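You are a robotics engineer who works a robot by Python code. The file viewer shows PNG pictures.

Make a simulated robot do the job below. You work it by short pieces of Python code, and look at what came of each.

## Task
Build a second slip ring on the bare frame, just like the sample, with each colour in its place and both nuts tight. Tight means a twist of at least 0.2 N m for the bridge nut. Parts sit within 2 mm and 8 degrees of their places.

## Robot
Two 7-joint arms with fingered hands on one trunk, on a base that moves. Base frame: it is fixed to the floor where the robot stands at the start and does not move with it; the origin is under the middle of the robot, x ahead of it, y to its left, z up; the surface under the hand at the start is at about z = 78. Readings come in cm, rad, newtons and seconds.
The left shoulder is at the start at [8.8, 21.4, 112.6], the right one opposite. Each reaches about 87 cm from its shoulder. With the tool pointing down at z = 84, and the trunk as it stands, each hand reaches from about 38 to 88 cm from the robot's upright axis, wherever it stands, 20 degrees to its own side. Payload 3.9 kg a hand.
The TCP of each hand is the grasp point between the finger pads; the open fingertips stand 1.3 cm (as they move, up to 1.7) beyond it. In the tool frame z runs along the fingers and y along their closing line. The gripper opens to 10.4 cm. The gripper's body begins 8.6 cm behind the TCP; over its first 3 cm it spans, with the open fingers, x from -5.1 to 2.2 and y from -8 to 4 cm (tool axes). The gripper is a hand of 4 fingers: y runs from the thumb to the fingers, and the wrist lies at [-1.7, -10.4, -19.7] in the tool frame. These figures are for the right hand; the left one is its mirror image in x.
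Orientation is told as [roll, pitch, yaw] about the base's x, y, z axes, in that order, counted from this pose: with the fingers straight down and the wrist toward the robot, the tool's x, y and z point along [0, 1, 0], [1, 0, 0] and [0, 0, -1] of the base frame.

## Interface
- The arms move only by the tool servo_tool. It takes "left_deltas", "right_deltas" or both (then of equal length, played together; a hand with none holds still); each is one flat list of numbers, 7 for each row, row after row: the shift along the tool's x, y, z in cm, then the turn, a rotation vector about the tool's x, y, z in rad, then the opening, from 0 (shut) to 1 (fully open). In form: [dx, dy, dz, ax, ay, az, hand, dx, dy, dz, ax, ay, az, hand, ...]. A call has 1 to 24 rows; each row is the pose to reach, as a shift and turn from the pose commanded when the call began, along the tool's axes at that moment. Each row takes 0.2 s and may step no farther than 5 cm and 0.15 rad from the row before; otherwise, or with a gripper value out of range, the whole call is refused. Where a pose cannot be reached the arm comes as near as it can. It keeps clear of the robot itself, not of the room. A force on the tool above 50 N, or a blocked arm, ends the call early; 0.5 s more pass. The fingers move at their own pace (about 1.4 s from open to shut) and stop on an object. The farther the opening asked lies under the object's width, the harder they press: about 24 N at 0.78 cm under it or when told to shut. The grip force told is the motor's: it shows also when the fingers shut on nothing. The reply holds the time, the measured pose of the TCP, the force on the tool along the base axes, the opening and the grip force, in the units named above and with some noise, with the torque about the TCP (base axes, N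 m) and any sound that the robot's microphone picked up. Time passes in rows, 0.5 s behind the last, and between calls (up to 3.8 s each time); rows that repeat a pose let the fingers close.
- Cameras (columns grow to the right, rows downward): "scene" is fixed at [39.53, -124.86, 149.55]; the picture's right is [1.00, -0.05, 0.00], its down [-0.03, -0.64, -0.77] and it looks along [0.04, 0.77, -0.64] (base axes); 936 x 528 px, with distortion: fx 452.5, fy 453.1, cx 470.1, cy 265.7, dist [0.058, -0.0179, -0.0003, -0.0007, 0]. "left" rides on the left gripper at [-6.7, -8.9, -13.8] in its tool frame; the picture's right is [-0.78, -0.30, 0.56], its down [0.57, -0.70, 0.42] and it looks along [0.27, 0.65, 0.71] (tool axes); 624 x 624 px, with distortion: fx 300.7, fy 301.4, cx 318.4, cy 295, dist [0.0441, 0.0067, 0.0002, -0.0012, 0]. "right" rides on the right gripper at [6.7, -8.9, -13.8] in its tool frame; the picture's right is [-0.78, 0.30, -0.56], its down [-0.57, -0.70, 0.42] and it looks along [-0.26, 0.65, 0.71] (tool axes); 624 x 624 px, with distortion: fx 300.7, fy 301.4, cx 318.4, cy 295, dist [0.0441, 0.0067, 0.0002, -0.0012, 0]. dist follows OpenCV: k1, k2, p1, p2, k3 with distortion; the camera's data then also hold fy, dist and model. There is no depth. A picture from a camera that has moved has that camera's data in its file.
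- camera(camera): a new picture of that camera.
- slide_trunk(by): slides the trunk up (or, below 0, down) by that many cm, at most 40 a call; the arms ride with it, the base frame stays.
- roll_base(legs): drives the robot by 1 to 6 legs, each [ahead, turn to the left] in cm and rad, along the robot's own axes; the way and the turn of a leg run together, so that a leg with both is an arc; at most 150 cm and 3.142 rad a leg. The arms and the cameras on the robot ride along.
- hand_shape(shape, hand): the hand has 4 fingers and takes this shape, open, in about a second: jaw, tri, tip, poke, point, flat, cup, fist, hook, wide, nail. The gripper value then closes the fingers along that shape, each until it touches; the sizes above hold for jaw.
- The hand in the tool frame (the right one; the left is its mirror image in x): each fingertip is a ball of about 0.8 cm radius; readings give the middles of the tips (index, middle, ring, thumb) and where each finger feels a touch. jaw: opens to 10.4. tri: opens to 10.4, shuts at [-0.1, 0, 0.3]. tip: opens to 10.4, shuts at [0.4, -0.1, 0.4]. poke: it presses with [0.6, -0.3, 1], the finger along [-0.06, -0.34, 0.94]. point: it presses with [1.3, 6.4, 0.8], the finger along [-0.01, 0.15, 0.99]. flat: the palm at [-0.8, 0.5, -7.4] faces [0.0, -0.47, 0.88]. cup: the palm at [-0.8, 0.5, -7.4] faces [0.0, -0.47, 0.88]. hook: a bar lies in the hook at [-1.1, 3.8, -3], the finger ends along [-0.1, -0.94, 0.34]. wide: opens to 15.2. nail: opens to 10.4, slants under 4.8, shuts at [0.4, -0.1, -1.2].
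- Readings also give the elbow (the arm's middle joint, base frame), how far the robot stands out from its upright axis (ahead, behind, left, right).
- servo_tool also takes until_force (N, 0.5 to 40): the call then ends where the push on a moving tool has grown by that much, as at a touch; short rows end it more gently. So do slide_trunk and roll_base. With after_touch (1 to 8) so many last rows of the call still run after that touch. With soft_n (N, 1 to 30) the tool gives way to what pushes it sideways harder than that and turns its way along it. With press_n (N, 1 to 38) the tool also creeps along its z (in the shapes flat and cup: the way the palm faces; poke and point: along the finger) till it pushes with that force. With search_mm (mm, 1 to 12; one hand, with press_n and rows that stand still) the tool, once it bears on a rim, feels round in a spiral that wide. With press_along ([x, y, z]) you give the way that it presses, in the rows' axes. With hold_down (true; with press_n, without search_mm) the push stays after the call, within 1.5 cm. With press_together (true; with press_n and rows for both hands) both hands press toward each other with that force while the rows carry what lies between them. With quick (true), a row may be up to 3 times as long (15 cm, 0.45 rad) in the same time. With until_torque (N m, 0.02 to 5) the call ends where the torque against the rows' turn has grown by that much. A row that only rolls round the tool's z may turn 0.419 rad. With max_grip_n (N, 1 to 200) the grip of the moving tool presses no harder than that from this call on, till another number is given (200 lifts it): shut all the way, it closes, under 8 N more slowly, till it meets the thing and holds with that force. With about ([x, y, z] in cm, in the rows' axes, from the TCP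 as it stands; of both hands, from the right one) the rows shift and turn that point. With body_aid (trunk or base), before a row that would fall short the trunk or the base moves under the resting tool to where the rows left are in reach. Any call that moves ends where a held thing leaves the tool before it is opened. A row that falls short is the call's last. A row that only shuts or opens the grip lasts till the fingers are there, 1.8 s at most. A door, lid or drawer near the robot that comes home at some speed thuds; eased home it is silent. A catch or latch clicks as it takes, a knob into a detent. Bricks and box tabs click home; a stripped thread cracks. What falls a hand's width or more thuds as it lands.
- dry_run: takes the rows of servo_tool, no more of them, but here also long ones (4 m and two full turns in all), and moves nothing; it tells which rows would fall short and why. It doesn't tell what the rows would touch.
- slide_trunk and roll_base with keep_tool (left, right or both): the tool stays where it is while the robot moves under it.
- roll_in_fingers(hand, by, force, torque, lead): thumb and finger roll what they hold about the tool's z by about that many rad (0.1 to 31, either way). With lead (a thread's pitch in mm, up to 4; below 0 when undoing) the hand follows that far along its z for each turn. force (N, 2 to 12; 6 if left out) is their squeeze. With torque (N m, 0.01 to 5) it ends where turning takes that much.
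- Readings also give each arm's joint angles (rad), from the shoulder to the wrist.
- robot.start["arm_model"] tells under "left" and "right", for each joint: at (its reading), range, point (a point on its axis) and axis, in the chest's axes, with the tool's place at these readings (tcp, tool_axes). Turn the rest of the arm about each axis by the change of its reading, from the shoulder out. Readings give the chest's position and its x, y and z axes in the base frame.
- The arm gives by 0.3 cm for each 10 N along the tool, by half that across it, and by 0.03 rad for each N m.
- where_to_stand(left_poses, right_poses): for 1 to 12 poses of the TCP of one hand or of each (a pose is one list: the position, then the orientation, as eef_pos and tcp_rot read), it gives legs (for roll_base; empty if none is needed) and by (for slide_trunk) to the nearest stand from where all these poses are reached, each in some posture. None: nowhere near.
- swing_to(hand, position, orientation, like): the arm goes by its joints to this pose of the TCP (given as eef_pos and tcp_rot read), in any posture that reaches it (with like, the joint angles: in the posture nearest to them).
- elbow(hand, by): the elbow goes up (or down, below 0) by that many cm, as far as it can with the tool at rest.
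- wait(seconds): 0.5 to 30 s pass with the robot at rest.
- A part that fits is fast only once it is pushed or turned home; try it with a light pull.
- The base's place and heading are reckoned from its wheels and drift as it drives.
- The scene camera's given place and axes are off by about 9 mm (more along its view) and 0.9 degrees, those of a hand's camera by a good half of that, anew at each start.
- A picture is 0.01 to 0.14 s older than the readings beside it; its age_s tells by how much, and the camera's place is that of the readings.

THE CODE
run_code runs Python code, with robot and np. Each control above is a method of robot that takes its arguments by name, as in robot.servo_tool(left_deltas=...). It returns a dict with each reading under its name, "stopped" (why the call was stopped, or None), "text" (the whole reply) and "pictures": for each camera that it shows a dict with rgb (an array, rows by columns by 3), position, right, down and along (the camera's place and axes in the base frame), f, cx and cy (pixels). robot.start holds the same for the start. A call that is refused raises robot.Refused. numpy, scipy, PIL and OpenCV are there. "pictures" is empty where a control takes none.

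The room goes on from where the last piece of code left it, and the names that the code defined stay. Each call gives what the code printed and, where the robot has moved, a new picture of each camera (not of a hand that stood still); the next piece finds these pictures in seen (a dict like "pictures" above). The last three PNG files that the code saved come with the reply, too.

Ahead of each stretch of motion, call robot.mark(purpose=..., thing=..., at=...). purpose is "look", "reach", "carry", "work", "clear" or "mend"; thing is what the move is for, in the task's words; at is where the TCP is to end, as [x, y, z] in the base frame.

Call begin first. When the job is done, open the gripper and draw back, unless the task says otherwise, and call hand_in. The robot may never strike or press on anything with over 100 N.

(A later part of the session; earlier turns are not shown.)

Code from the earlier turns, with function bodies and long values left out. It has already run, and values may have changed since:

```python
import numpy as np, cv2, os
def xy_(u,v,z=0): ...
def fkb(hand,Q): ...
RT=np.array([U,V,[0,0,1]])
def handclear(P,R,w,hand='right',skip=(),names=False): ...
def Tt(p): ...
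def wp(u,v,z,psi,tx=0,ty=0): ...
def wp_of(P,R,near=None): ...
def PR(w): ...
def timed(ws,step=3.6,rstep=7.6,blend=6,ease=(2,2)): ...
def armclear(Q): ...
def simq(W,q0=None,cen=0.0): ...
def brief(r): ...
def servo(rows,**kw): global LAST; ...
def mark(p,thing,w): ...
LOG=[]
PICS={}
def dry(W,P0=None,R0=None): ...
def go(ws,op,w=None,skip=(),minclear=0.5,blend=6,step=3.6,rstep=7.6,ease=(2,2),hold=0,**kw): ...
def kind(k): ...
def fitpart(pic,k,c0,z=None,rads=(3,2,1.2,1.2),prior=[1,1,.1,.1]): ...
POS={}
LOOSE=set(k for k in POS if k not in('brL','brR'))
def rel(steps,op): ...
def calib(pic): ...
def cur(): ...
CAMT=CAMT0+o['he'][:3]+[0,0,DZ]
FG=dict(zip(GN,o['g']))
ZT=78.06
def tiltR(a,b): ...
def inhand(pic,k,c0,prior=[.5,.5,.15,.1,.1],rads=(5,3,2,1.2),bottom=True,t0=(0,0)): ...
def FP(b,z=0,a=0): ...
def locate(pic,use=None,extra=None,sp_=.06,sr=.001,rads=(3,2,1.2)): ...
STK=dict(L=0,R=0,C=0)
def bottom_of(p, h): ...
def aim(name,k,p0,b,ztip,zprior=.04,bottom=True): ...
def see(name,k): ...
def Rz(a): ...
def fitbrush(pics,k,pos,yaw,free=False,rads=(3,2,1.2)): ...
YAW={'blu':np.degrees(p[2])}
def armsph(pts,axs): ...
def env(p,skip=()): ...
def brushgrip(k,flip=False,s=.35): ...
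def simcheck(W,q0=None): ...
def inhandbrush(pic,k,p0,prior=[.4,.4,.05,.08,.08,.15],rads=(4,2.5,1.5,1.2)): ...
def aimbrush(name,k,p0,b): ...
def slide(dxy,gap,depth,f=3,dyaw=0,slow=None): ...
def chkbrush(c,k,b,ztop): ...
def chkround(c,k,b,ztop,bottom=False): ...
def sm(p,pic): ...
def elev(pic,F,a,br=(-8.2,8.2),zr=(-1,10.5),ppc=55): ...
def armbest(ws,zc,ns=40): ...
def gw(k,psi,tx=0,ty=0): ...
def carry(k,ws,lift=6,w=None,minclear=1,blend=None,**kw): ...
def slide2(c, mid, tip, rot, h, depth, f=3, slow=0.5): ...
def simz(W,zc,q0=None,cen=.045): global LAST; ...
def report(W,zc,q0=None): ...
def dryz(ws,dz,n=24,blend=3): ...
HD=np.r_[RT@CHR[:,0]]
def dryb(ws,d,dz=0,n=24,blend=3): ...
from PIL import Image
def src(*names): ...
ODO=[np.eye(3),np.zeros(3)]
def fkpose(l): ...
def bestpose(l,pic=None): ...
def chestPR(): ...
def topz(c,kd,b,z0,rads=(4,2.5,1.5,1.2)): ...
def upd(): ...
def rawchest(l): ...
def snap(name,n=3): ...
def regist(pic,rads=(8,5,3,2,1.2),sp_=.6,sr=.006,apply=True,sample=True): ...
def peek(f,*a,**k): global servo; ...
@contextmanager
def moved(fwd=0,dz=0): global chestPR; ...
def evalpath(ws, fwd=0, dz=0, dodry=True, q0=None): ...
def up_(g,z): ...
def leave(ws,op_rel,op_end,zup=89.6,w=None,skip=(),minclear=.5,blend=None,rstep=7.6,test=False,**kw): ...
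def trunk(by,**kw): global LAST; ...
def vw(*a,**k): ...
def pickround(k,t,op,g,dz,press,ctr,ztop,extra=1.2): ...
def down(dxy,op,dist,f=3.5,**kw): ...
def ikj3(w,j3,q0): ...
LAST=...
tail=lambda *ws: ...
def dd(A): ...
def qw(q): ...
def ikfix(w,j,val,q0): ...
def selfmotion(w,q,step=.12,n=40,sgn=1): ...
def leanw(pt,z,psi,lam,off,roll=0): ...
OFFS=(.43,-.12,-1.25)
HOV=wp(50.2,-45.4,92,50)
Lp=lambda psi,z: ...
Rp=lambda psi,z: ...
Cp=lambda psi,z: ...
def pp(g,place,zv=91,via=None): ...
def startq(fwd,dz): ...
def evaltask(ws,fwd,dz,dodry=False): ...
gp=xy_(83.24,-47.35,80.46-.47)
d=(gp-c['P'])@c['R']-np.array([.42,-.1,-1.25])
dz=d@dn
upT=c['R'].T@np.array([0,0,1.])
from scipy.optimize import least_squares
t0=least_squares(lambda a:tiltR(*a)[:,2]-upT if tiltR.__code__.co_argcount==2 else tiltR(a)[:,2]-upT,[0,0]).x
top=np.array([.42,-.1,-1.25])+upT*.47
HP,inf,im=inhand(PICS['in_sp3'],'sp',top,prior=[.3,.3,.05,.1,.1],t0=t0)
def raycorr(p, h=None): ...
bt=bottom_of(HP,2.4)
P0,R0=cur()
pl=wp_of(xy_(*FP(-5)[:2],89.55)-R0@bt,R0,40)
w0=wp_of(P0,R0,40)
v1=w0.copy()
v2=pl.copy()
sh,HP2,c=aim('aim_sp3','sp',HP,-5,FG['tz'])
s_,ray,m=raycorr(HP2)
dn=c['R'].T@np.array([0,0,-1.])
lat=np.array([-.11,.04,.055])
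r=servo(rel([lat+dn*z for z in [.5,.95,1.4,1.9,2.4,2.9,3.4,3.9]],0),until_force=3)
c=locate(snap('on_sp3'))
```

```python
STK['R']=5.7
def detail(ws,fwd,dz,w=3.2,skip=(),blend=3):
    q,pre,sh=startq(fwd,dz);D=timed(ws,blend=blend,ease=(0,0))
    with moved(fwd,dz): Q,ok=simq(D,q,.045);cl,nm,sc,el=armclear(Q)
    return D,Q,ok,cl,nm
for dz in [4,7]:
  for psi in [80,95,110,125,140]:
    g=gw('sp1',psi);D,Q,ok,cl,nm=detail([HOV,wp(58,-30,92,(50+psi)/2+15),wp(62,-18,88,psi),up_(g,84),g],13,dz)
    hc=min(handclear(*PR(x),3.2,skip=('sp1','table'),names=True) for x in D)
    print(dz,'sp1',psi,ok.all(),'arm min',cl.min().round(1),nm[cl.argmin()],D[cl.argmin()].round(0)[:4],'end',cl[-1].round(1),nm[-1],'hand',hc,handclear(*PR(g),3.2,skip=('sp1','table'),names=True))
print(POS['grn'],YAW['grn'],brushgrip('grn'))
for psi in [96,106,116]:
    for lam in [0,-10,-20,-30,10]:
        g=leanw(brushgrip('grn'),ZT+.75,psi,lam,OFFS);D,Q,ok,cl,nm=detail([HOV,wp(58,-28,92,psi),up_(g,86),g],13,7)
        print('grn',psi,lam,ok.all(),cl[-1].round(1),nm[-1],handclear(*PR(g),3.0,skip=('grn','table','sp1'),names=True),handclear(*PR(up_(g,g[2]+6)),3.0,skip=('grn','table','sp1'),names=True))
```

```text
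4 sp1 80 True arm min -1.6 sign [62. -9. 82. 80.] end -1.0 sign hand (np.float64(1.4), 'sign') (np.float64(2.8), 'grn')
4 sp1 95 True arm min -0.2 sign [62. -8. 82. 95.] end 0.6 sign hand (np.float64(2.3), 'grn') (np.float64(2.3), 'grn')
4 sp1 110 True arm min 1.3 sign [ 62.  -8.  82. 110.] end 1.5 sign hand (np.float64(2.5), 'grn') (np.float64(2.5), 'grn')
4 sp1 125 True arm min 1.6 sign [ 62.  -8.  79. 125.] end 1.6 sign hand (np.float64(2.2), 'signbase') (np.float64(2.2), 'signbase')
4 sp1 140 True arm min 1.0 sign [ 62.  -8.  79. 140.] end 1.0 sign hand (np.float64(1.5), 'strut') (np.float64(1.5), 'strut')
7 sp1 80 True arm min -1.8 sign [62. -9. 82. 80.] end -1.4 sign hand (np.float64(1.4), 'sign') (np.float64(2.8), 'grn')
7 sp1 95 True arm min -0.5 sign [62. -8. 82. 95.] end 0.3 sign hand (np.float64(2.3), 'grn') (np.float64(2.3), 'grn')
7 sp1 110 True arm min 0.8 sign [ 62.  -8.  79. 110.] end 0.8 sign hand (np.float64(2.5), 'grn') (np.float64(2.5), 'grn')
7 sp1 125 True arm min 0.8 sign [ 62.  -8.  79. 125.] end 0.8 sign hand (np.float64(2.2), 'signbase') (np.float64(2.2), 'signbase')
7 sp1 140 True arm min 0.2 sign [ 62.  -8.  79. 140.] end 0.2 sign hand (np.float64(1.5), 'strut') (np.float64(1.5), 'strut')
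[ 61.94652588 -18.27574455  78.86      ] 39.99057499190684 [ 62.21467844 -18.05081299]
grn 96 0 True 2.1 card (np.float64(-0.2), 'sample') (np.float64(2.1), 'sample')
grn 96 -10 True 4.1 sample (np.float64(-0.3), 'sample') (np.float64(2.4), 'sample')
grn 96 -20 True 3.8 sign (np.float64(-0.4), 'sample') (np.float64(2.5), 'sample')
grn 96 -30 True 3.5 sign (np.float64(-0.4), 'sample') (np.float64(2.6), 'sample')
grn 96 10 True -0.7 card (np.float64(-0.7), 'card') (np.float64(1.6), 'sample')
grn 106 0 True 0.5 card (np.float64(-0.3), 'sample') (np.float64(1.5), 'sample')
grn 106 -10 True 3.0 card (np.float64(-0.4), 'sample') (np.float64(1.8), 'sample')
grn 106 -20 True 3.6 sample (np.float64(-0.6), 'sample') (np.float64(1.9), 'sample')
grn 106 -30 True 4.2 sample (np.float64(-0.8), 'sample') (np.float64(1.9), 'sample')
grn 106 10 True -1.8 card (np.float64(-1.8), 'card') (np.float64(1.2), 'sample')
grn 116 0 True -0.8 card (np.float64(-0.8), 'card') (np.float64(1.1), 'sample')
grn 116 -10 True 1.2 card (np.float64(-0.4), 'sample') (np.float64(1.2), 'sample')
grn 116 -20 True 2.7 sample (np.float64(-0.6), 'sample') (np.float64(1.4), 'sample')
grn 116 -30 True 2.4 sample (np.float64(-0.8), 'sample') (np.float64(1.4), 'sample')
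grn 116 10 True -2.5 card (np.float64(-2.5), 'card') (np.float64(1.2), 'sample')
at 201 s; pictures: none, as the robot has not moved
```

```python
for fwd,dz in [(13,7),(13,10),(10,7)]:
  print('--',fwd,dz)
  for psi,lam in [(100,10),(110,10),(110,15),(120,10),(100,20)]:
    g=leanw(POS['sp1'],ZT+1.95,psi,lam,OFFS);pl=leanw(FP(5),91.5,psi-30,lam,OFFS)
    ws=[HOV,wp(58,-30,92,psi-15),up_(g,88)+[0,-8,0,0,0,0],up_(g,84),g,up_(g,84),up_(g,90)+[0,-10,0,0,0,0],up_(pl,pl[2]+1),up_(pl,pl[2]-5)]
    D,Q,ok,cl,nm=detail(ws,fwd,dz)
    print('sp1',psi,lam,ok.all(),'arm',cl.min().round(1),nm[cl.argmin()],D[cl.argmin()].round(0)[:4],'hand',handclear(*PR(g),3.2,skip=('sp1','table'),names=True),evaltask(ws,fwd,dz,True)[22:])
  ax=np.array([np.cos(np.radians(YAW['grn'])),np.sin(np.radians(YAW['grn']))]);gp=POS['grn'][:2]+1.0*ax
  for psi,lam in [(116,-12),(116,-18)]:
    g=leanw(gp,ZT+.75,psi,lam,(.43,-.25,-1.25));pl=leanw(FP(4),90.3,-15,lam,(.43,-.25,-1.25))
    ws=[HOV,wp(56,-28,92,psi-15),up_(g,86),g,up_(g,86),(up_(g,92)+up_(pl,93))/2+[0,-4,0,0,0,0],pl,up_(pl,pl[2]-4.5)]
    D,Q,ok,cl,nm=detail(ws,fwd,dz)
    print('grn',psi,lam,ok.all(),'arm',cl.min().round(1),nm[cl.argmin()],D[cl.argmin()].round(0)[:4],'hand',handclear(*PR(g),2.8,skip=('grn','table','sp1'),names=True),[float(handclear(*PR(up_(pl,pl[2]-d)),2.6,names=True)[0]) for d in(3,4,5)],evaltask(ws,fwd,dz,True)[10:])
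```

```text
-- 13 7
sp1 100 10 True arm 1.3 sign [ 62.  -8.  82. 100.] hand (np.float64(2.4), 'grn') 
sp1 110 10 True arm 1.5 sign [ 62.  -8.  82. 110.] hand (np.float64(2.6), 'grn') 
sp1 110 15 True arm 1.8 sign [ 62.  -8.  82. 110.] hand (np.float64(2.7), 'grn') 
sp1 120 10 True arm 1.6 sign [ 62.  -8.  82. 120.] hand (np.float64(2.4), 'signbase') 
sp1 100 20 True arm 1.9 sign [ 62.  -9.  82. 101.] hand (np.float64(2.5), 'grn') 
grn 116 -12 True arm 2.6 card [ 63. -17.  80. 116.] hand (np.float64(-0.1), 'sample') [0.7, 0.7, -0.1] 4 1.47-2.37 
grn 116 -18 True arm 3.5 card [ 63. -17.  81. 117.] hand (np.float64(-0.2), 'sample') [0.7, 0.7, 0.3] 4 1.52-2.37 
-- 13 10
sp1 100 10 True arm 1.3 sign [ 62.  -8.  82. 100.] hand (np.float64(2.4), 'grn') 
sp1 110 10 True arm 1.5 sign [ 62.  -8.  82. 110.] hand (np.float64(2.6), 'grn') 
sp1 110 15 True arm 1.7 sign [ 62.  -8.  82. 110.] hand (np.float64(2.7), 'grn') 
sp1 120 10 True arm 1.6 sign [ 62.  -8.  82. 120.] hand (np.float64(2.4), 'signbase') 
sp1 100 20 True arm 1.8 sign [ 62.  -9.  82. 101.] hand (np.float64(2.5), 'grn') 
grn 116 -12 True arm 2.6 card [ 63. -17.  80. 116.] hand (np.float64(-0.1), 'sample') [0.7, 0.7, -0.1] 4 1.36-2.29 
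grn 116 -18 True arm 3.5 card [ 63. -17.  81. 117.] hand (np.float64(-0.2), 'sample') [0.7, 0.7, 0.3] 4 1.41-2.29  row 22 (row 22: the arm would meet the robot's body; short by 1.3 cm an
-- 10 7
sp1 100 10 True arm 1.4 sign [ 62.  -8.  82. 100.] hand (np.float64(2.4), 'grn') 
sp1 110 10 True arm 1.5 sign [ 62.  -8.  82. 110.] hand (np.float64(2.6), 'grn') 
sp1 110 15 True arm 1.6 sign [ 62.  -8.  82. 110.] hand (np.float64(2.7), 'grn') 
sp1 120 10 True arm 1.4 sign [ 62.  -8.  82. 120.] hand (np.float64(2.4), 'signbase') 
sp1 100 20 True arm 1.7 sign [ 62.  -9.  82. 101.] hand (np.float64(2.5), 'grn') 
grn 116 -12 True arm 2.6 card [ 63. -17.  80. 116.] hand (np.float64(-0.1), 'sample') [0.7, 0.7, -0.1] 4 1.37-2.32 
grn 116 -18 True arm 3.5 card [ 63. -17.  81. 117.] hand (np.float64(-0.2), 'sample') [0.7, 0.7, 0.3] 4 1.43-2.32
at 201 s; pictures: scene
```

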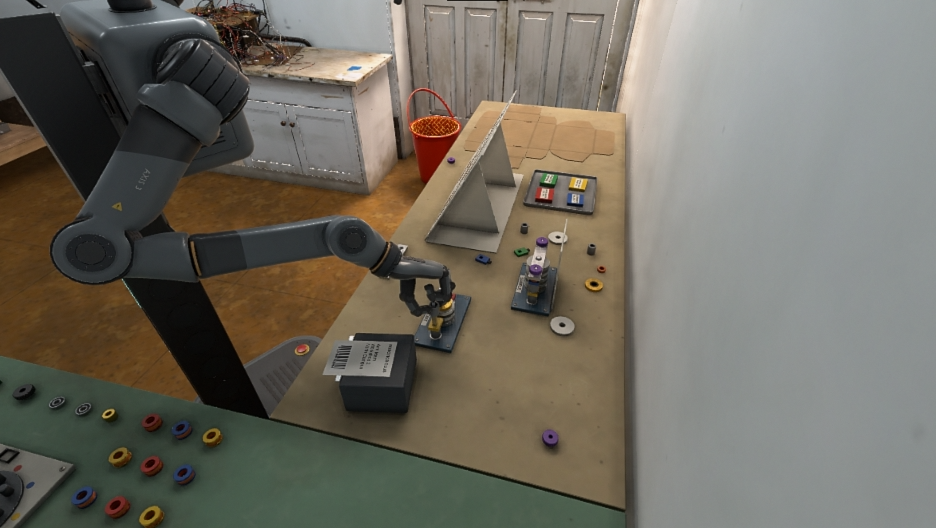

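```python
def roll(legs,**kw):
    global LAST
    r=robot.roll_base(legs=legs,**kw);LAST=r;brief(r);print(r['robot x, y, heading'],r['chest position']);return r
w0=wp_of(*cur(),40)
print([handclear(*PR(up_(w0,w0[2]+d)),3.1,names=True) for d in (0,2,4,7)],min(handclear(*PR(w0+np.r_[np.array(HD[:2])*d,7,0,0,0]),3.1,names=True) for d in range(14)))
mark('clear','grey spacer',up_(w0,w0[2]+7))
servo(rel([[0,0,0,0,0,0]],0.30))
trunk(7)
c=locate(snap('after_sp3'));Image.fromarray(vw(c,xy_(*FP(0,4)),18,900)).save('b.png')
mark('reach','grey spacer',gw('sp1',110))
r=roll([[13,0]])
d=regist(snap('fwd13'),apply=False)
```

```text
[(np.float64(0.3), 'frame'), (np.float64(1.1), 'frame'), (np.float64(2.4), 'frame'), (np.float64(5.1), 'frame')] (np.float64(4.9), 'frame')
t 202.7 wp [ 50.67 -50.55  86.31  41.42  -5.96 -24.29] F [0.2, -0.3, 0.0] T [-0.02, -0.01, -0.01] open 3.04 grip 0.0 stopped None
   q [-0.99, 0.218, 0.346, 2.335, 0.072, -0.719, 0.059] elbow [  6. -70. 107.] chestz 123.97 tips [[0.96, 2.22, -1.23], [-1.11, -0.25, -4.56], [-2.99, -0.75, -5.36], [-0.02, -2.38, -1.33]]
   extra {'left_mean force': [0.23, 0.24, 0.03], 'right_mean force': [0.01, 0.02, -0.05], "right joints allow a turn about the tool's z of": [0.349, -4.363]}
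t 204.1 wp [ 50.69 -50.52  93.38  41.42  -5.96 -24.29] F [1.2, -0.4, -0.9] T [0.05, -0.01, -0.01] open 3.04 grip 0.0 stopped None
   q [-0.991, 0.225, 0.344, 2.335, 0.068, -0.717, 0.068] elbow [  6. -69. 114.] chestz 131.05 tips [[0.96, 2.22, -1.23], [-1.11, -0.25, -4.56], [-2.99, -0.75, -5.36], [-0.02, -2.38, -1.33]]
locate after_sp3 [-0.08 -0.09 -0.05] [0.0002 0.0001 0.0002] 200 0.29
t 205.9 wp [ 57.48 -39.18  93.35  41.54  -5.96 -24.29] F [0.2, 0.5, 0.6] T [0.01, 0.02, 0.0] open 3.04 grip 0.0 stopped None
   q [-0.991, 0.225, 0.344, 2.335, 0.07, -0.717, 0.068] elbow [ 13. -58. 114.] chestz 131.09 tips [[0.96, 2.22, -1.23], [-1.11, -0.25, -4.56], [-2.99, -0.75, -5.36], [-0.02, -2.38, -1.33]]
[-9.52, -28.37, 0.725] [-9.24, -28.23, 131.09]
regist [ 0.05 -0.33] 0.0041 -0.0 [ 0.0002 -0.0003  0.0002] 89 344 0.2 hand shift [ 0.19 -0.06 -0.  ]
at 206 s; pictures: scene, right, left, b.png, a.png
```

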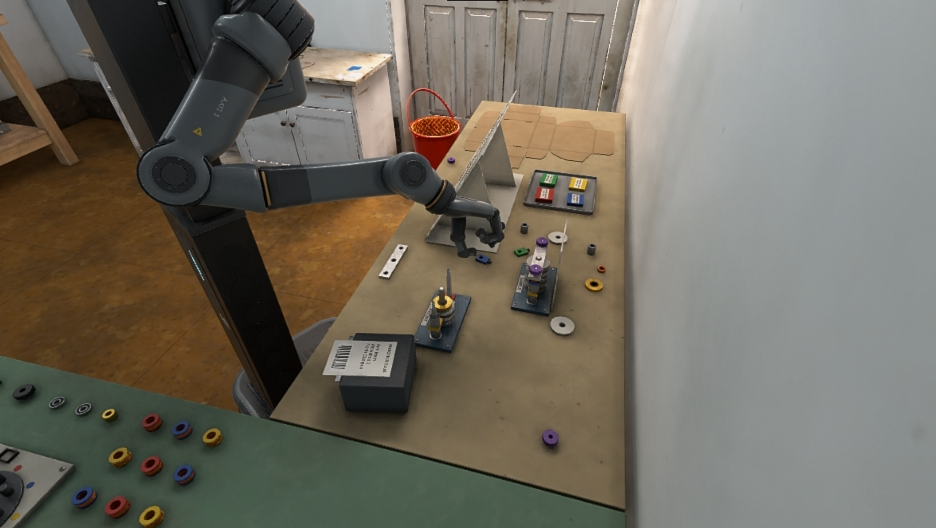

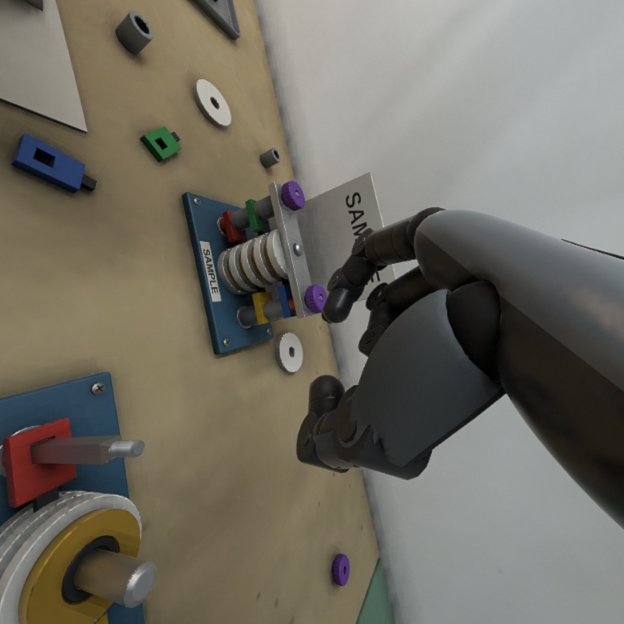

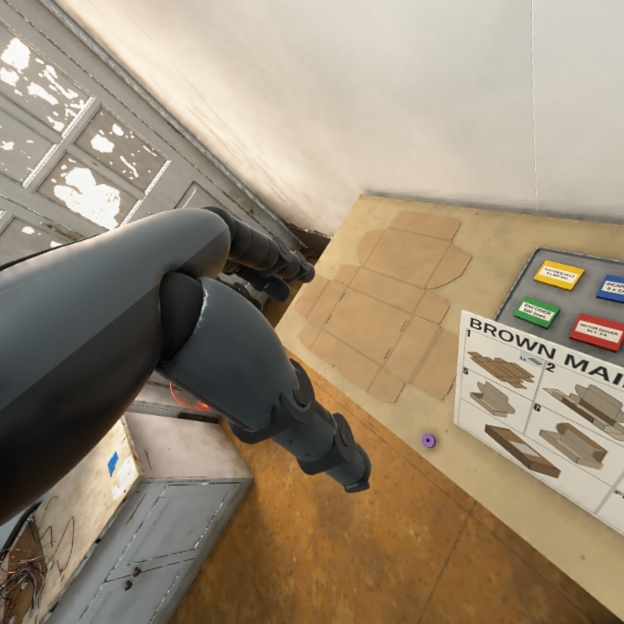

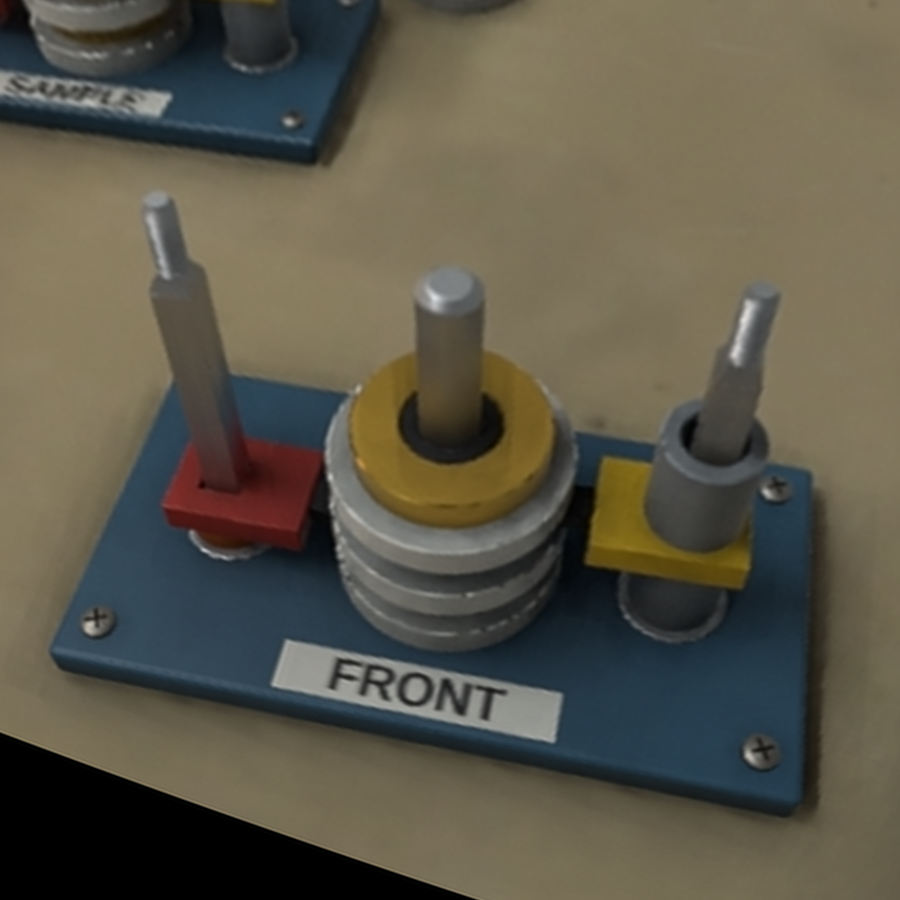

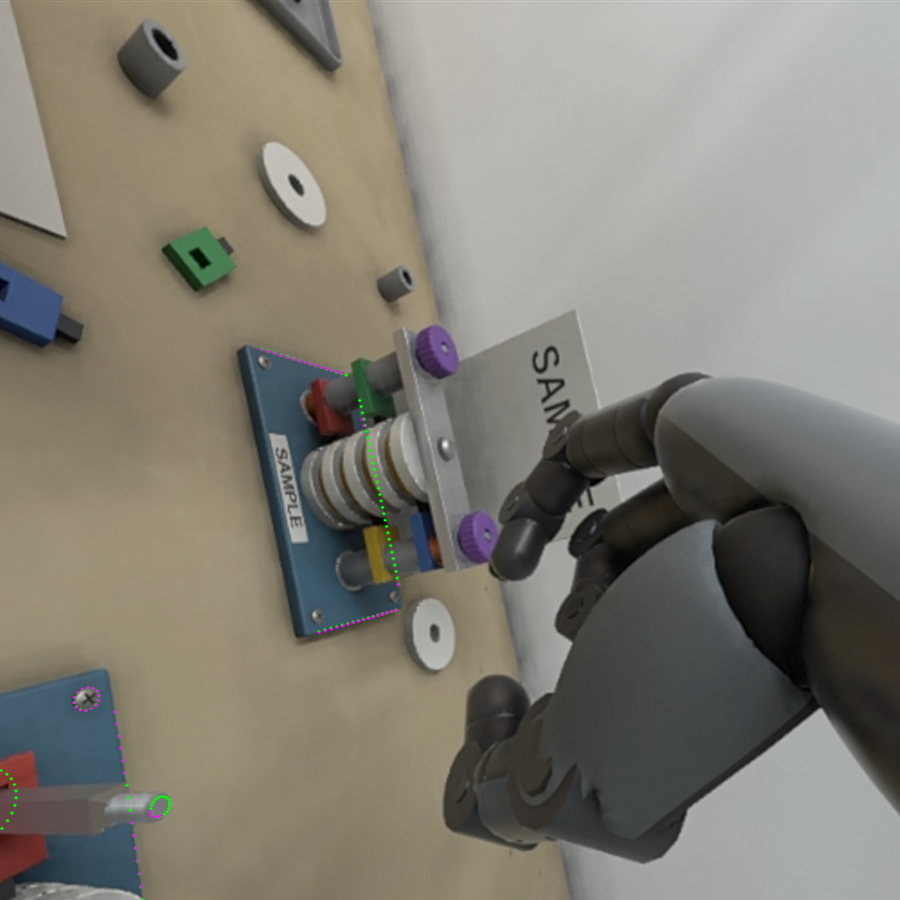

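```python
LOG.append({k:v for k,v in LAST.items() if k!='pictures'});print(upd())
d=regist(PICS['fwd13'],apply=False)
c=calib(PICS['fwd13'])
for k in ['sp1','disc1','sp2','disc2']:
    X_,r_,inf,im=fitpart(c,k,xy_(*POS[k]),rads=(4,2.5,1.2,1.2));print(k,Tt(X_).round(2),POS[k].round(2),r_.round(2),inf['n'],round(inf['rms'],2))
src('armsph')
def nearest(q,name='sign'):
    c,Rc=chestPR();_,_,pts,axs=fkb('right',np.atleast_2d(q));a,r=armsph(pts,axs);w=((a@Rc.T+c)@RT.T)[0];o=env(w)[name]-r;i=np.argsort(o)[:3];return [(int(j),w[j].round(1).tolist(),float(r[j]),round(float(o[j]),1)) for j in i]
w0=wp_of(*cur(),40)
for psi,lam in [(110,10),(115,15),(120,20),(105,25)]:
    g=leanw(POS['sp1'],ZT+1.95,psi,lam,OFFS)
    ws=[w0,wp(59,-28,91.5,psi-25,0,-5),up_(g,87.5)+[0,-8,0,0,0,0],up_(g,82.3),g];D=timed(ws,blend=4);Q,ok=simq(D,None,.045);cl,nm,sc,el=armclear(Q)
    print(psi,lam,ok.all(),cl.round(1),nearest(Q[cl.argmin()]))
```

```text
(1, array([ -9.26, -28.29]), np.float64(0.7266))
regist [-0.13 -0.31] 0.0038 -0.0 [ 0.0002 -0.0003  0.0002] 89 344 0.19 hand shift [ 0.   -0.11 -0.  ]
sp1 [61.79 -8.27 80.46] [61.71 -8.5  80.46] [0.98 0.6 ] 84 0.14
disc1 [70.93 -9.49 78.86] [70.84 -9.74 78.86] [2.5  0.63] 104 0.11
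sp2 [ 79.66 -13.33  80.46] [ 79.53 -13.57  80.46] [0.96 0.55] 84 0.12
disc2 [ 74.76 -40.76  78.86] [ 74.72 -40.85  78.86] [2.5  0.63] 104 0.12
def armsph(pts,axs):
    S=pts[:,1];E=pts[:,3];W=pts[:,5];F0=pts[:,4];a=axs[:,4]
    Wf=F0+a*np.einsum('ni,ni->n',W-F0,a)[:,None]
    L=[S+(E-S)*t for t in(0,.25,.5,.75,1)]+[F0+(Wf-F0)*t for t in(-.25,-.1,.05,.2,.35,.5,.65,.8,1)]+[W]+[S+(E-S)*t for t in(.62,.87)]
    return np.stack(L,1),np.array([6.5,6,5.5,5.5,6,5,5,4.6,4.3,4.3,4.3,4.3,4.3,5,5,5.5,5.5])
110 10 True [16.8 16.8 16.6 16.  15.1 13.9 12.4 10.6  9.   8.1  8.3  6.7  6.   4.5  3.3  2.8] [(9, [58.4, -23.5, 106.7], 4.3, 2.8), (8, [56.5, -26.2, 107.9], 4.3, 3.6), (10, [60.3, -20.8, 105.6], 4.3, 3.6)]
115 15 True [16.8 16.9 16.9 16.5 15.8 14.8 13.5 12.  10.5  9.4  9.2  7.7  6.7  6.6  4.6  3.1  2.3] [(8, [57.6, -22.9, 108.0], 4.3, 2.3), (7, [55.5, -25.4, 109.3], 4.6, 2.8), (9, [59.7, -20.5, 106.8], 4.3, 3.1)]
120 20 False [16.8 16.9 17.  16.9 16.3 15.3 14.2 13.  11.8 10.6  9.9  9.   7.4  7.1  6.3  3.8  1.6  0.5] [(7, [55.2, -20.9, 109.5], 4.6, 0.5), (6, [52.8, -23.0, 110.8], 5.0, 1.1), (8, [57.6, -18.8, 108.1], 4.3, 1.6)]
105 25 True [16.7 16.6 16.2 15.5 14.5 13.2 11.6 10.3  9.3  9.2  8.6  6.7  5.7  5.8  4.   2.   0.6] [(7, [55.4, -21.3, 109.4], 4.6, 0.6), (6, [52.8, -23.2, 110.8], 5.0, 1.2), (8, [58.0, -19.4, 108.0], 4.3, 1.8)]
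at 206 s; pictures: a.png
```

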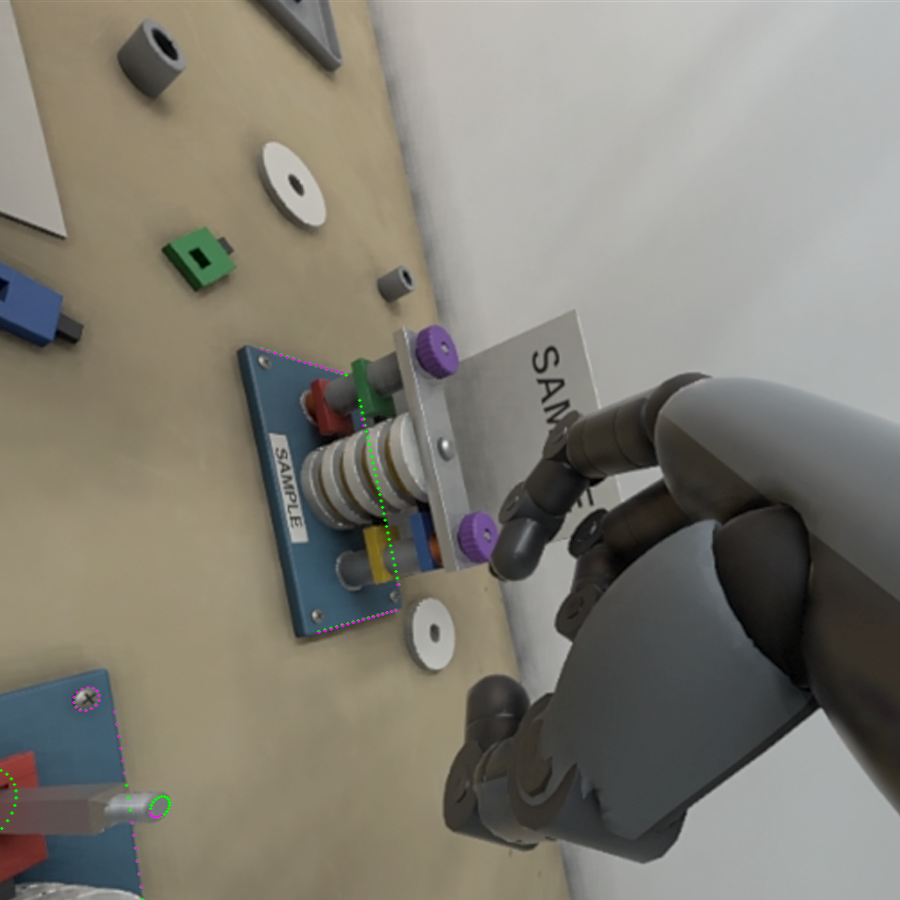

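```python
ODO[1]=ODO[1]+(xy_(-.07,-.17,0)-xy_(0,0,0))
w0=wp_of(*cur(),40)
best=[]
for psi,lam in [(110,0),(110,5),(108,8),(114,5),(105,5)]:
    g=leanw(POS['sp1'],ZT+1.95,psi,lam,OFFS)
    ws=[w0,wp(59,-28,91.5,psi-25,0,-5),up_(g,87.5)+[0,-8,0,0,0,0],up_(g,82.3),g];D=timed(ws,blend=4);Q,ok=simq(D,None,.045);cl,nm,sc,el=armclear(Q)
    print(psi,lam,ok.all(),cl[-5:].round(1),Q[-1].round(2))
psi,lam=108,8
g1=leanw(POS['sp1'],ZT+1.95,psi,lam,OFFS)
mark('reach','grey spacer',g1)
r=go([wp(59,-28,91.5,psi-25,0,-5),up_(g1,87.5)+[0,-8,0,0,0,0],up_(g1,g1[2]+3.0)],.30,blend=4,skip=('sp1',),w=3.1)
X_,t=see('hov_sp1','sp1')
```

```text
110 0 True [6.2 5.  3.4 2.6 2.3] [ 0.2   0.94 -0.41  1.24  1.65 -0.9  -1.19]
110 5 True [6.9 5.7 4.  3.  2.8] [ 0.27  0.92 -0.43  1.15  1.68 -0.99 -1.18]
108 8 True [6.7 5.9 4.1 3.2 2.8] [ 0.3   0.9  -0.43  1.1   1.67 -1.03 -1.14]
114 5 True [7.  6.2 4.3 3.4 2.9] [ 0.31  0.92 -0.46  1.1   1.71 -1.04 -1.26]
105 5 True [6.7 5.4 3.7 2.6 2.4] [ 0.22  0.92 -0.4   1.2   1.63 -0.94 -1.08]
rows 15 clear (np.float64(3.0), 'sample') every row is in reach arm (3.7, 'sign', True, array([ 0.26,  0.97, -0.41,  1.23,  1.68, -1.04, -1.06]))
t 209.2 wp [ 61.94  -8.31  81.69 108.12   1.89   7.85] F [-0.1, 0.8, -0.4] T [0.02, 0.0, 0.05] open 3.04 grip 0.1 stopped None
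   q [0.22, 0.874, -0.25, 1.23, 1.534, -1.134, -1.052] elbow [ 45. -39. 113.] chestz 130.91 tips [[0.96, 2.22, -1.23], [-1.11, -0.25, -4.56], [-2.99, -0.75, -5.36], [-0.02, -2.38, -1.33]]
   extra {"right joints allow a turn about the tool's z of": [3.491, -0.698]}
   arm clear [np.float64(2.4956699146371992), 'sign']
sp1 at [61.42 -8.61 80.46] was [61.71 -8.5  80.46] [0.99 0.61] 72 0.17 tool [ 0.12 -0.03  1.33]
at 209 s; pictures: scene, right, a.png
```

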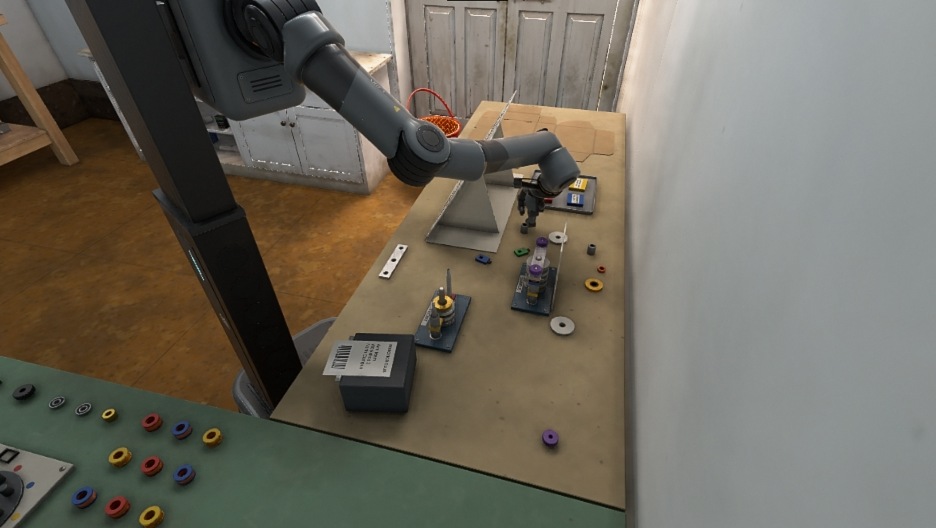

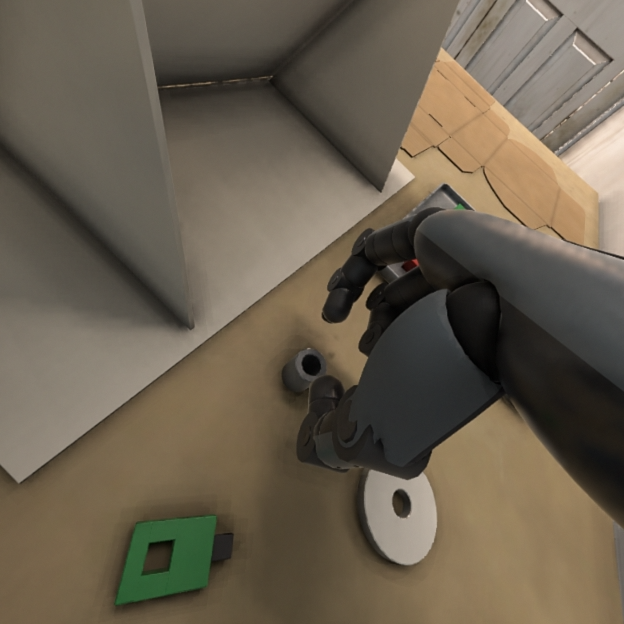

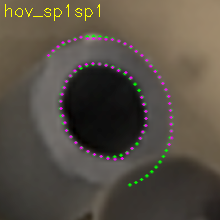

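```python
def picksp(k,name,X_,hgt=.47,g=5,op=.3,test=False):
    c=calib(PICS[name]);gp=xy_(X_[0],X_[1],X_[2]-hgt);d=(gp-c['P'])@c['R']-np.array([.40,-.15,-1.25])
    dn=c['R'].T@np.array([0,0,-1.]);dz=d@dn;lat=d-dz*dn
    st=[lat*min(1,(i+1)/2)+dn*dz*f for i,f in enumerate([.2,.45,.7,.9,1.])]
    W=[wp_of(c['P']+c['R']@x,c['R'],wp_of(c['P'],c['R'])[3]) for x in st];ac=simcheck(np.array(W));print('lat',lat.round(2),'dz',round(dz,2),ac,dry(W),handclear(*PR(W[-1]),3.1,skip=(k,'table'),names=True))
    if test: return W
    assert ac[0]>1.2
    r=servo(rel(st,op),until_force=3);assert not r['stopped']
    r=servo(rel([[0,0,0]]*3,0),max_grip_n=g);t=r.get('right_touch');assert t and t[0] and t[3]
    c=calib(snap('in_'+k));upT=c['R'].T@np.array([0,0,1.])
    t0=least_squares(lambda a:tiltR(*a)[:,2]-upT if tiltR.__code__.co_argcount==2 else tiltR(a)[:,2]-upT,[0,0]).x
    top=np.array([.40,-.15,-1.25])+upT*hgt
    p,inf,im=inhand(PICS['in_'+k],kind(k),top,prior=[.3,.3,.05,.1,.1],t0=t0);s_,ray,m=raycorr(p)
    print('held',p[:3].round(2),np.degrees(p[3:]).round(1),'exp',top.round(2),np.degrees(t0).round(1),inf['n'],round(inf['rms'],2),'ray',round(s_,2));Image.fromarray(im).save('b.png')
    p[:3]+=ray*s_*.5;return p
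W=picksp('sp1','hov_sp1',X_,test=True)
c=calib(PICS['hov_sp1']);p,inf,ims=fitbrush([c],'grn',POS['grn'],YAW['grn'],rads=(6,4,2.5,1.5,1.2));print(p[:2].round(2),np.degrees(p[2]).round(1),inf['n'])
X2,r_,inf,im=fitpart(c,'disc1',xy_(*POS['disc1']),rads=(6,4,2.5,1.2));print(Tt(X2).round(2),r_.round(2))
```

```text
lat [0.08 0.03 0.01] dz 3.06 (1.8, 'sign', True, array([ 0.27,  0.81, -0.28,  1.09,  1.53, -1.11, -1.14])) every row is in reach (np.float64(2.5), 'grn')
[ 61.78 -18.41] 38.6 75
[70.62 -9.84 78.86] [2.52 0.65]
at 209 s; pictures: scene
```

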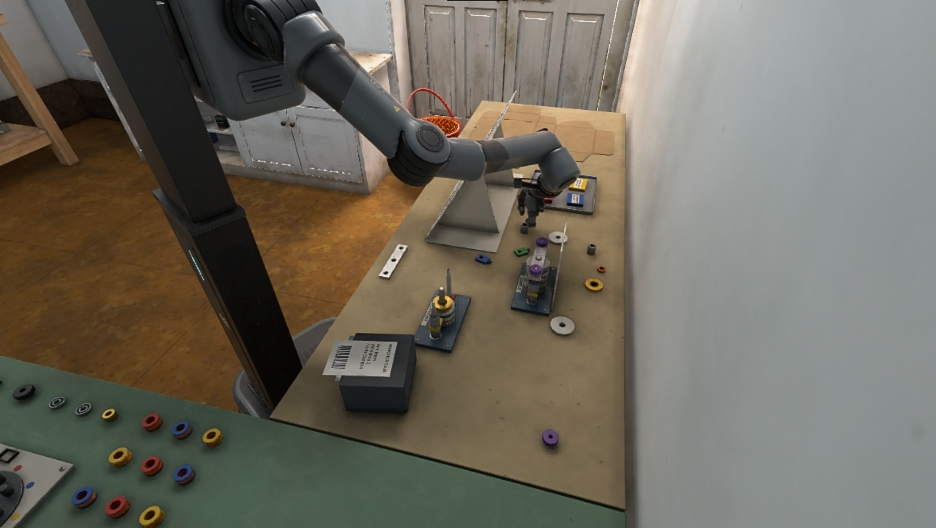

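```python
HP=picksp('sp1','hov_sp1',X_)
bt=bottom_of(HP,2.4)
for psi in [35,45,55,65,80,100,115,130]:
    pl=leanw(FP(5),89.55,psi,8,bt);print(psi,[float(handclear(*PR(up_(pl,pl[2]-d)),3.0,names=True)[0]) for d in (0,3,4,5,6)],simcheck(timed([wp_of(*cur(),108),up_(pl,93),pl]))[2:])
```

```text
lat [0.08 0.03 0.01] dz 3.06 (1.8, 'sign', True, array([ 0.27,  0.81, -0.28,  1.09,  1.53, -1.11, -1.14])) every row is in reach (np.float64(2.5), 'grn')
t 211.0 wp [ 61.93  -8.29  78.41 108.06   1.89   7.79] F [-0.8, -0.6, -0.2] T [0.01, 0.0, 0.04] open 3.04 grip 0.1 stopped None
   q [0.262, 0.813, -0.272, 1.103, 1.525, -1.11, -1.136] elbow [ 44. -37. 112.] chestz 130.91 tips [[0.96, 2.22, -1.23], [-1.11, -0.25, -4.56], [-2.99, -0.75, -5.36], [-0.02, -2.38, -1.33]]
   extra {"right joints allow a turn about the tool's z of": [3.316, -0.524]}
t 212.9 wp [ 61.93  -8.27  78.43 107.95   1.89   7.79] F [0.3, -0.2, 0.7] T [0.01, -0.03, -0.02] open 1.43 grip 4.5 stopped None
   q [0.26, 0.813, -0.272, 1.103, 1.525, -1.108, -1.136] elbow [ 44. -37. 112.] chestz 130.91 tips [[0.88, 1.22, -1.23], [-1.15, -0.25, -5.44], [-3.01, -0.64, -6.18], [-0.02, -1.78, -1.42]]
   extra {'left_mean force': [0.11, -0.09, -0.07], 'right_mean force': [0.0, -0.05, -0.15], 'right_touch': [[0.57, 0.7, -1.09], None, None, [0.35, -1.13, -1.3]], "right joints allow a turn about the tool's z of": [3.316, -0.524]}
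held [ 0.46  0.03 -1.73] [-0. -9.] exp [ 0.46 -0.17 -1.72] [-1.9 -7.8] 50 0.16 ray -0.42
35 [2.5, 1.0, 0.7, 0.6, 0.4] (True, array([-1.11,  0.29,  0.51,  2.32,  0.92, -0.82, -0.07]))
45 [2.5, 1.0, 0.7, 0.6, 0.4] (True, array([-1.11,  0.36,  0.55,  2.28,  1.12, -0.85, -0.28]))
55 [2.5, 1.0, 0.7, 0.6, 0.4] (True, array([-1.11,  0.45,  0.58,  2.24,  1.29, -0.88, -0.48]))
65 [2.5, 0.8, 0.1, -0.1, -0.3] (True, array([-1.11,  0.54,  0.6 ,  2.19,  1.45, -0.93, -0.67]))
80 [2.5, 0.5, -0.3, -1.2, -1.3] (True, array([-1.1 ,  0.7 ,  0.6 ,  2.11,  1.64, -0.99, -0.92]))
100 [2.5, 0.8, 0.0, -0.3, -0.3] (True, array([-1.07,  0.87,  0.58,  2.01,  1.81, -1.12, -1.22]))
115 [2.5, 1.0, 0.7, 0.6, 0.4] (True, array([-1.02,  0.96,  0.54,  1.96,  1.84, -1.24, -1.41]))
130 [2.5, 1.0, 0.7, 0.6, 0.4] (True, array([-0.96,  1.04,  0.49,  1.93,  1.85, -1.34, -1.58]))
at 213 s; pictures: scene, right, b.png
```

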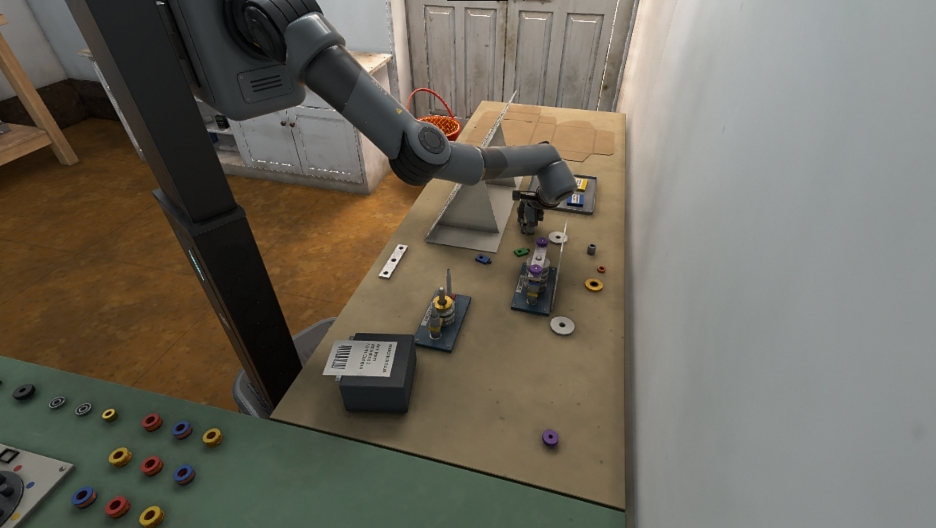

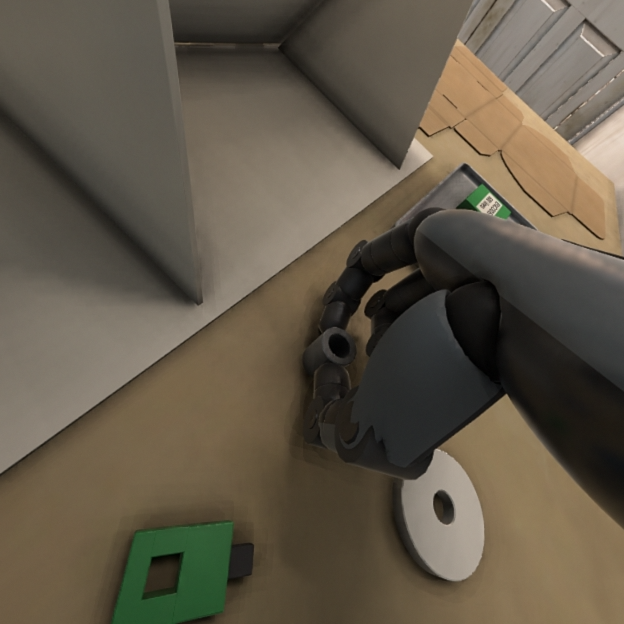

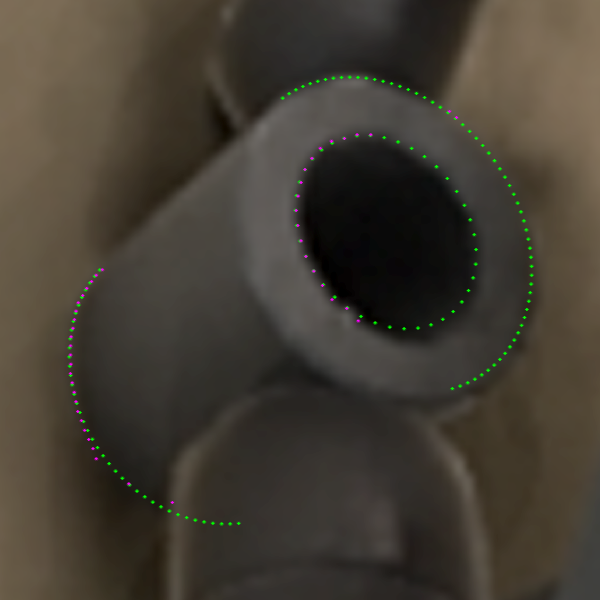

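```python
p,inf,im=inhand(PICS['in_sp1'],'sp',[.6,-.2,-2.02],prior=[.3,.3,.04,.06,.06],t0=np.radians([-1.9,-7.8]));print(p[:3].round(2),np.degrees(p[3:]).round(1),inf['n'],raycorr(p)[0]);HP=p
bt=bottom_of(HP,2.4);print(bt.round(2))
pl=leanw(FP(5),89.6,120,8,bt);w0=wp_of(*cur(),108)
ws=[up_(w0,84),up_(w0,88.5)+[-1,-8,0,0,0,0],wp(54,-33,92,117,1.9,7.8),pl]
mark('carry','grey spacer',up_(pl,pl[2]-5));LOOSE.discard('sp1')
r=go(ws,0,blend=[3,4,4],skip=('table',),ease=(2,2))
print(upd())
sh,HP2,c=aim('aim_sp1','sp',HP,5,FG['tz'])
print(raycorr(HP2))
```

```text
[ 0.6  -0.17 -2.02] [-0.7 -9.5] 48 -0.07934505284689752
[ 0.2  -0.14  0.35]
rows 14 clear (np.float64(2.0), 'frame') every row is in reach arm (2.1, 'sign', True, array([-0.98,  0.96,  0.53,  1.95,  1.82, -1.3 , -1.46]))
t 216.2 wp [ 50.48 -40.04  89.99 120.38   1.89   7.51] F [0.0, 0.3, -0.4] T [0.0, 0.04, 0.01] open 1.43 grip 5.4 stopped None
   q [-0.953, 0.899, 0.55, 1.965, 1.775, -1.354, -1.447] elbow [ 31. -63. 123.] chestz 130.94 tips [[0.88, 1.22, -1.23], [-1.07, -0.32, -5.53], [-2.98, -0.5, -6.18], [-0.02, -1.78, -1.42]]
   extra {'right_touch': [[0.6, 0.71, -0.97], None, None, [0.25, -1.06, -1.26]], "right joints allow a turn about the tool's z of": [3.665, -2.443]}
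   arm clear [np.float64(17.46287206618958), 'card']
(4, array([ -9.38, -28.53]), np.float64(0.7269))
locate aim_sp1 [ 0.02  0.14 -0.04] [ 0.0008 -0.      0.0001] 151 0.2
part [ 0.59 -0.19 -2.02] [-1.  -9.7] 47 0.14 under [ 0.17 -0.15  0.42] tip [0.3  0.07 1.44] shift [0.12 0.22 1.02] touch [[0.6, 0.71, -0.97], None, None, [0.25, -1.06, -1.26]]
(np.float64(0.010028934413356096), array([-0.41209406,  0.53393244,  0.73830525]), array([ 0.425, -0.175, -1.115]))
at 216 s; pictures: scene, right, a.png
```

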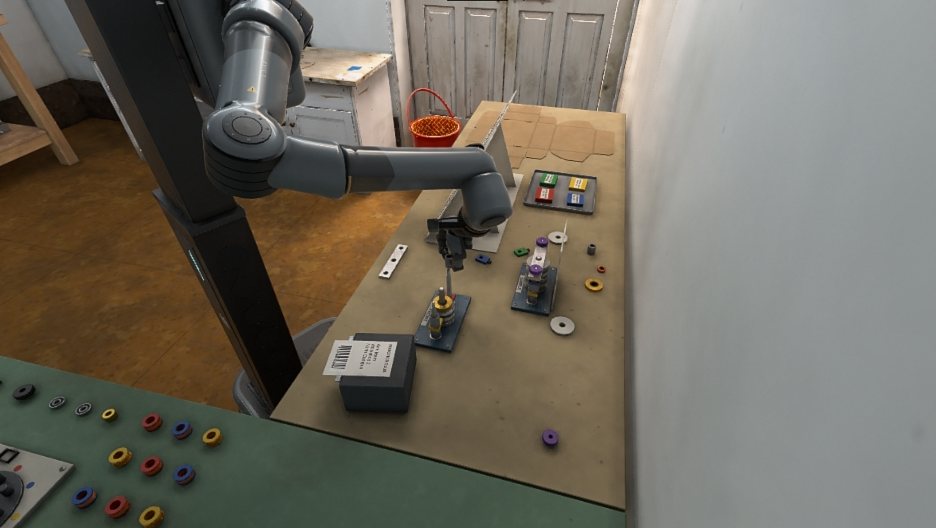

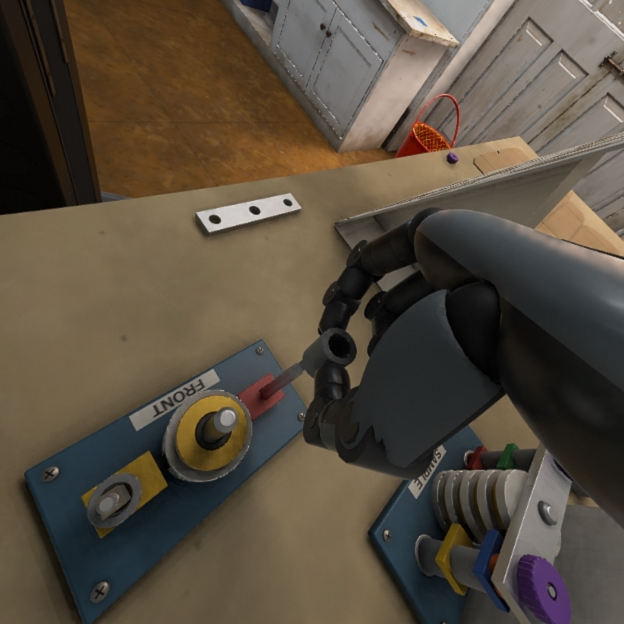

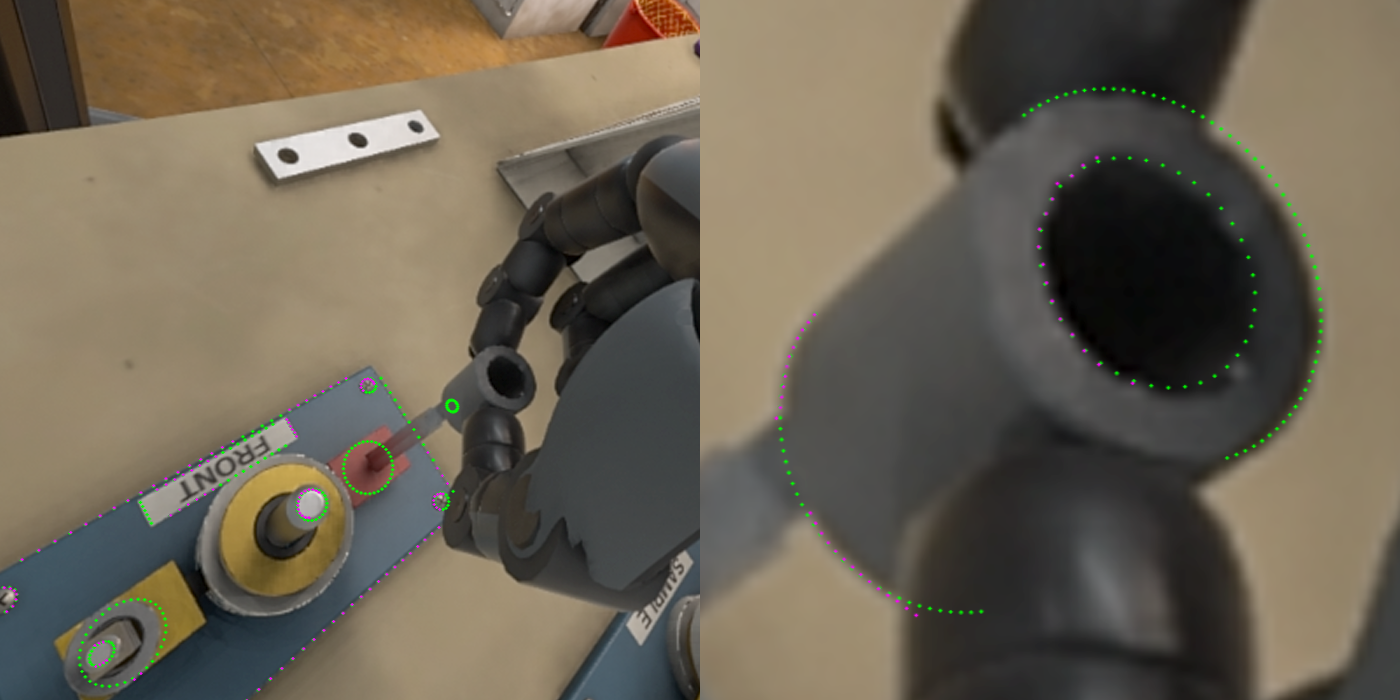

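```python
def slidev(c,sh,depth,f=3,rot=(0,0,0),step=.55):
    dn=c['R'].T@np.array([0,0,-1.]);gap=sh@dn;lat=sh-gap*dn;print('gap',round(gap,2),'lat',lat.round(2))
    zs=[max(gap-.45,.15),gap,gap+.4];zs+=list(np.linspace(gap+.85,depth,int(np.ceil((depth-gap-.85)/step))+1))
    return servo(rel([np.r_[lat+dn*z,rot] for z in zs],0),until_force=f)
r=slidev(c,sh,5.2)
c=locate(snap('on_sp1'));Image.fromarray(vw(c,xy_(*FP(4,6)),12,800)).save('a.png')
```

```text
gap 1.0 lat [0.25 0.19 0.03]
t 218.9 wp [ 50.16 -39.88  84.85 120.32   1.89   7.68] F [-1.4, -0.2, 0.1] T [0.02, -0.03, 0.0] open 1.31 grip 5.2 stopped None
   q [-0.862, 0.876, 0.408, 1.861, 1.705, -1.299, -1.504] elbow [ 31. -62. 120.] chestz 130.93 tips [[0.88, 1.22, -1.23], [-1.07, -0.32, -5.53], [-3.06, -0.5, -6.31], [0.12, -1.75, -1.31]]
   extra {'right_touch': [[0.54, 0.63, -0.9], None, None, [0.31, -1.23, -1.31]], "right joints allow a turn about the tool's z of": [2.094, -2.443]}
locate on_sp1 [ 0.11  0.09 -0.05] [ 0.0005 -0.0002 -0.0001] 118 0.2
at 219 s; pictures: scene, right, a.png
```

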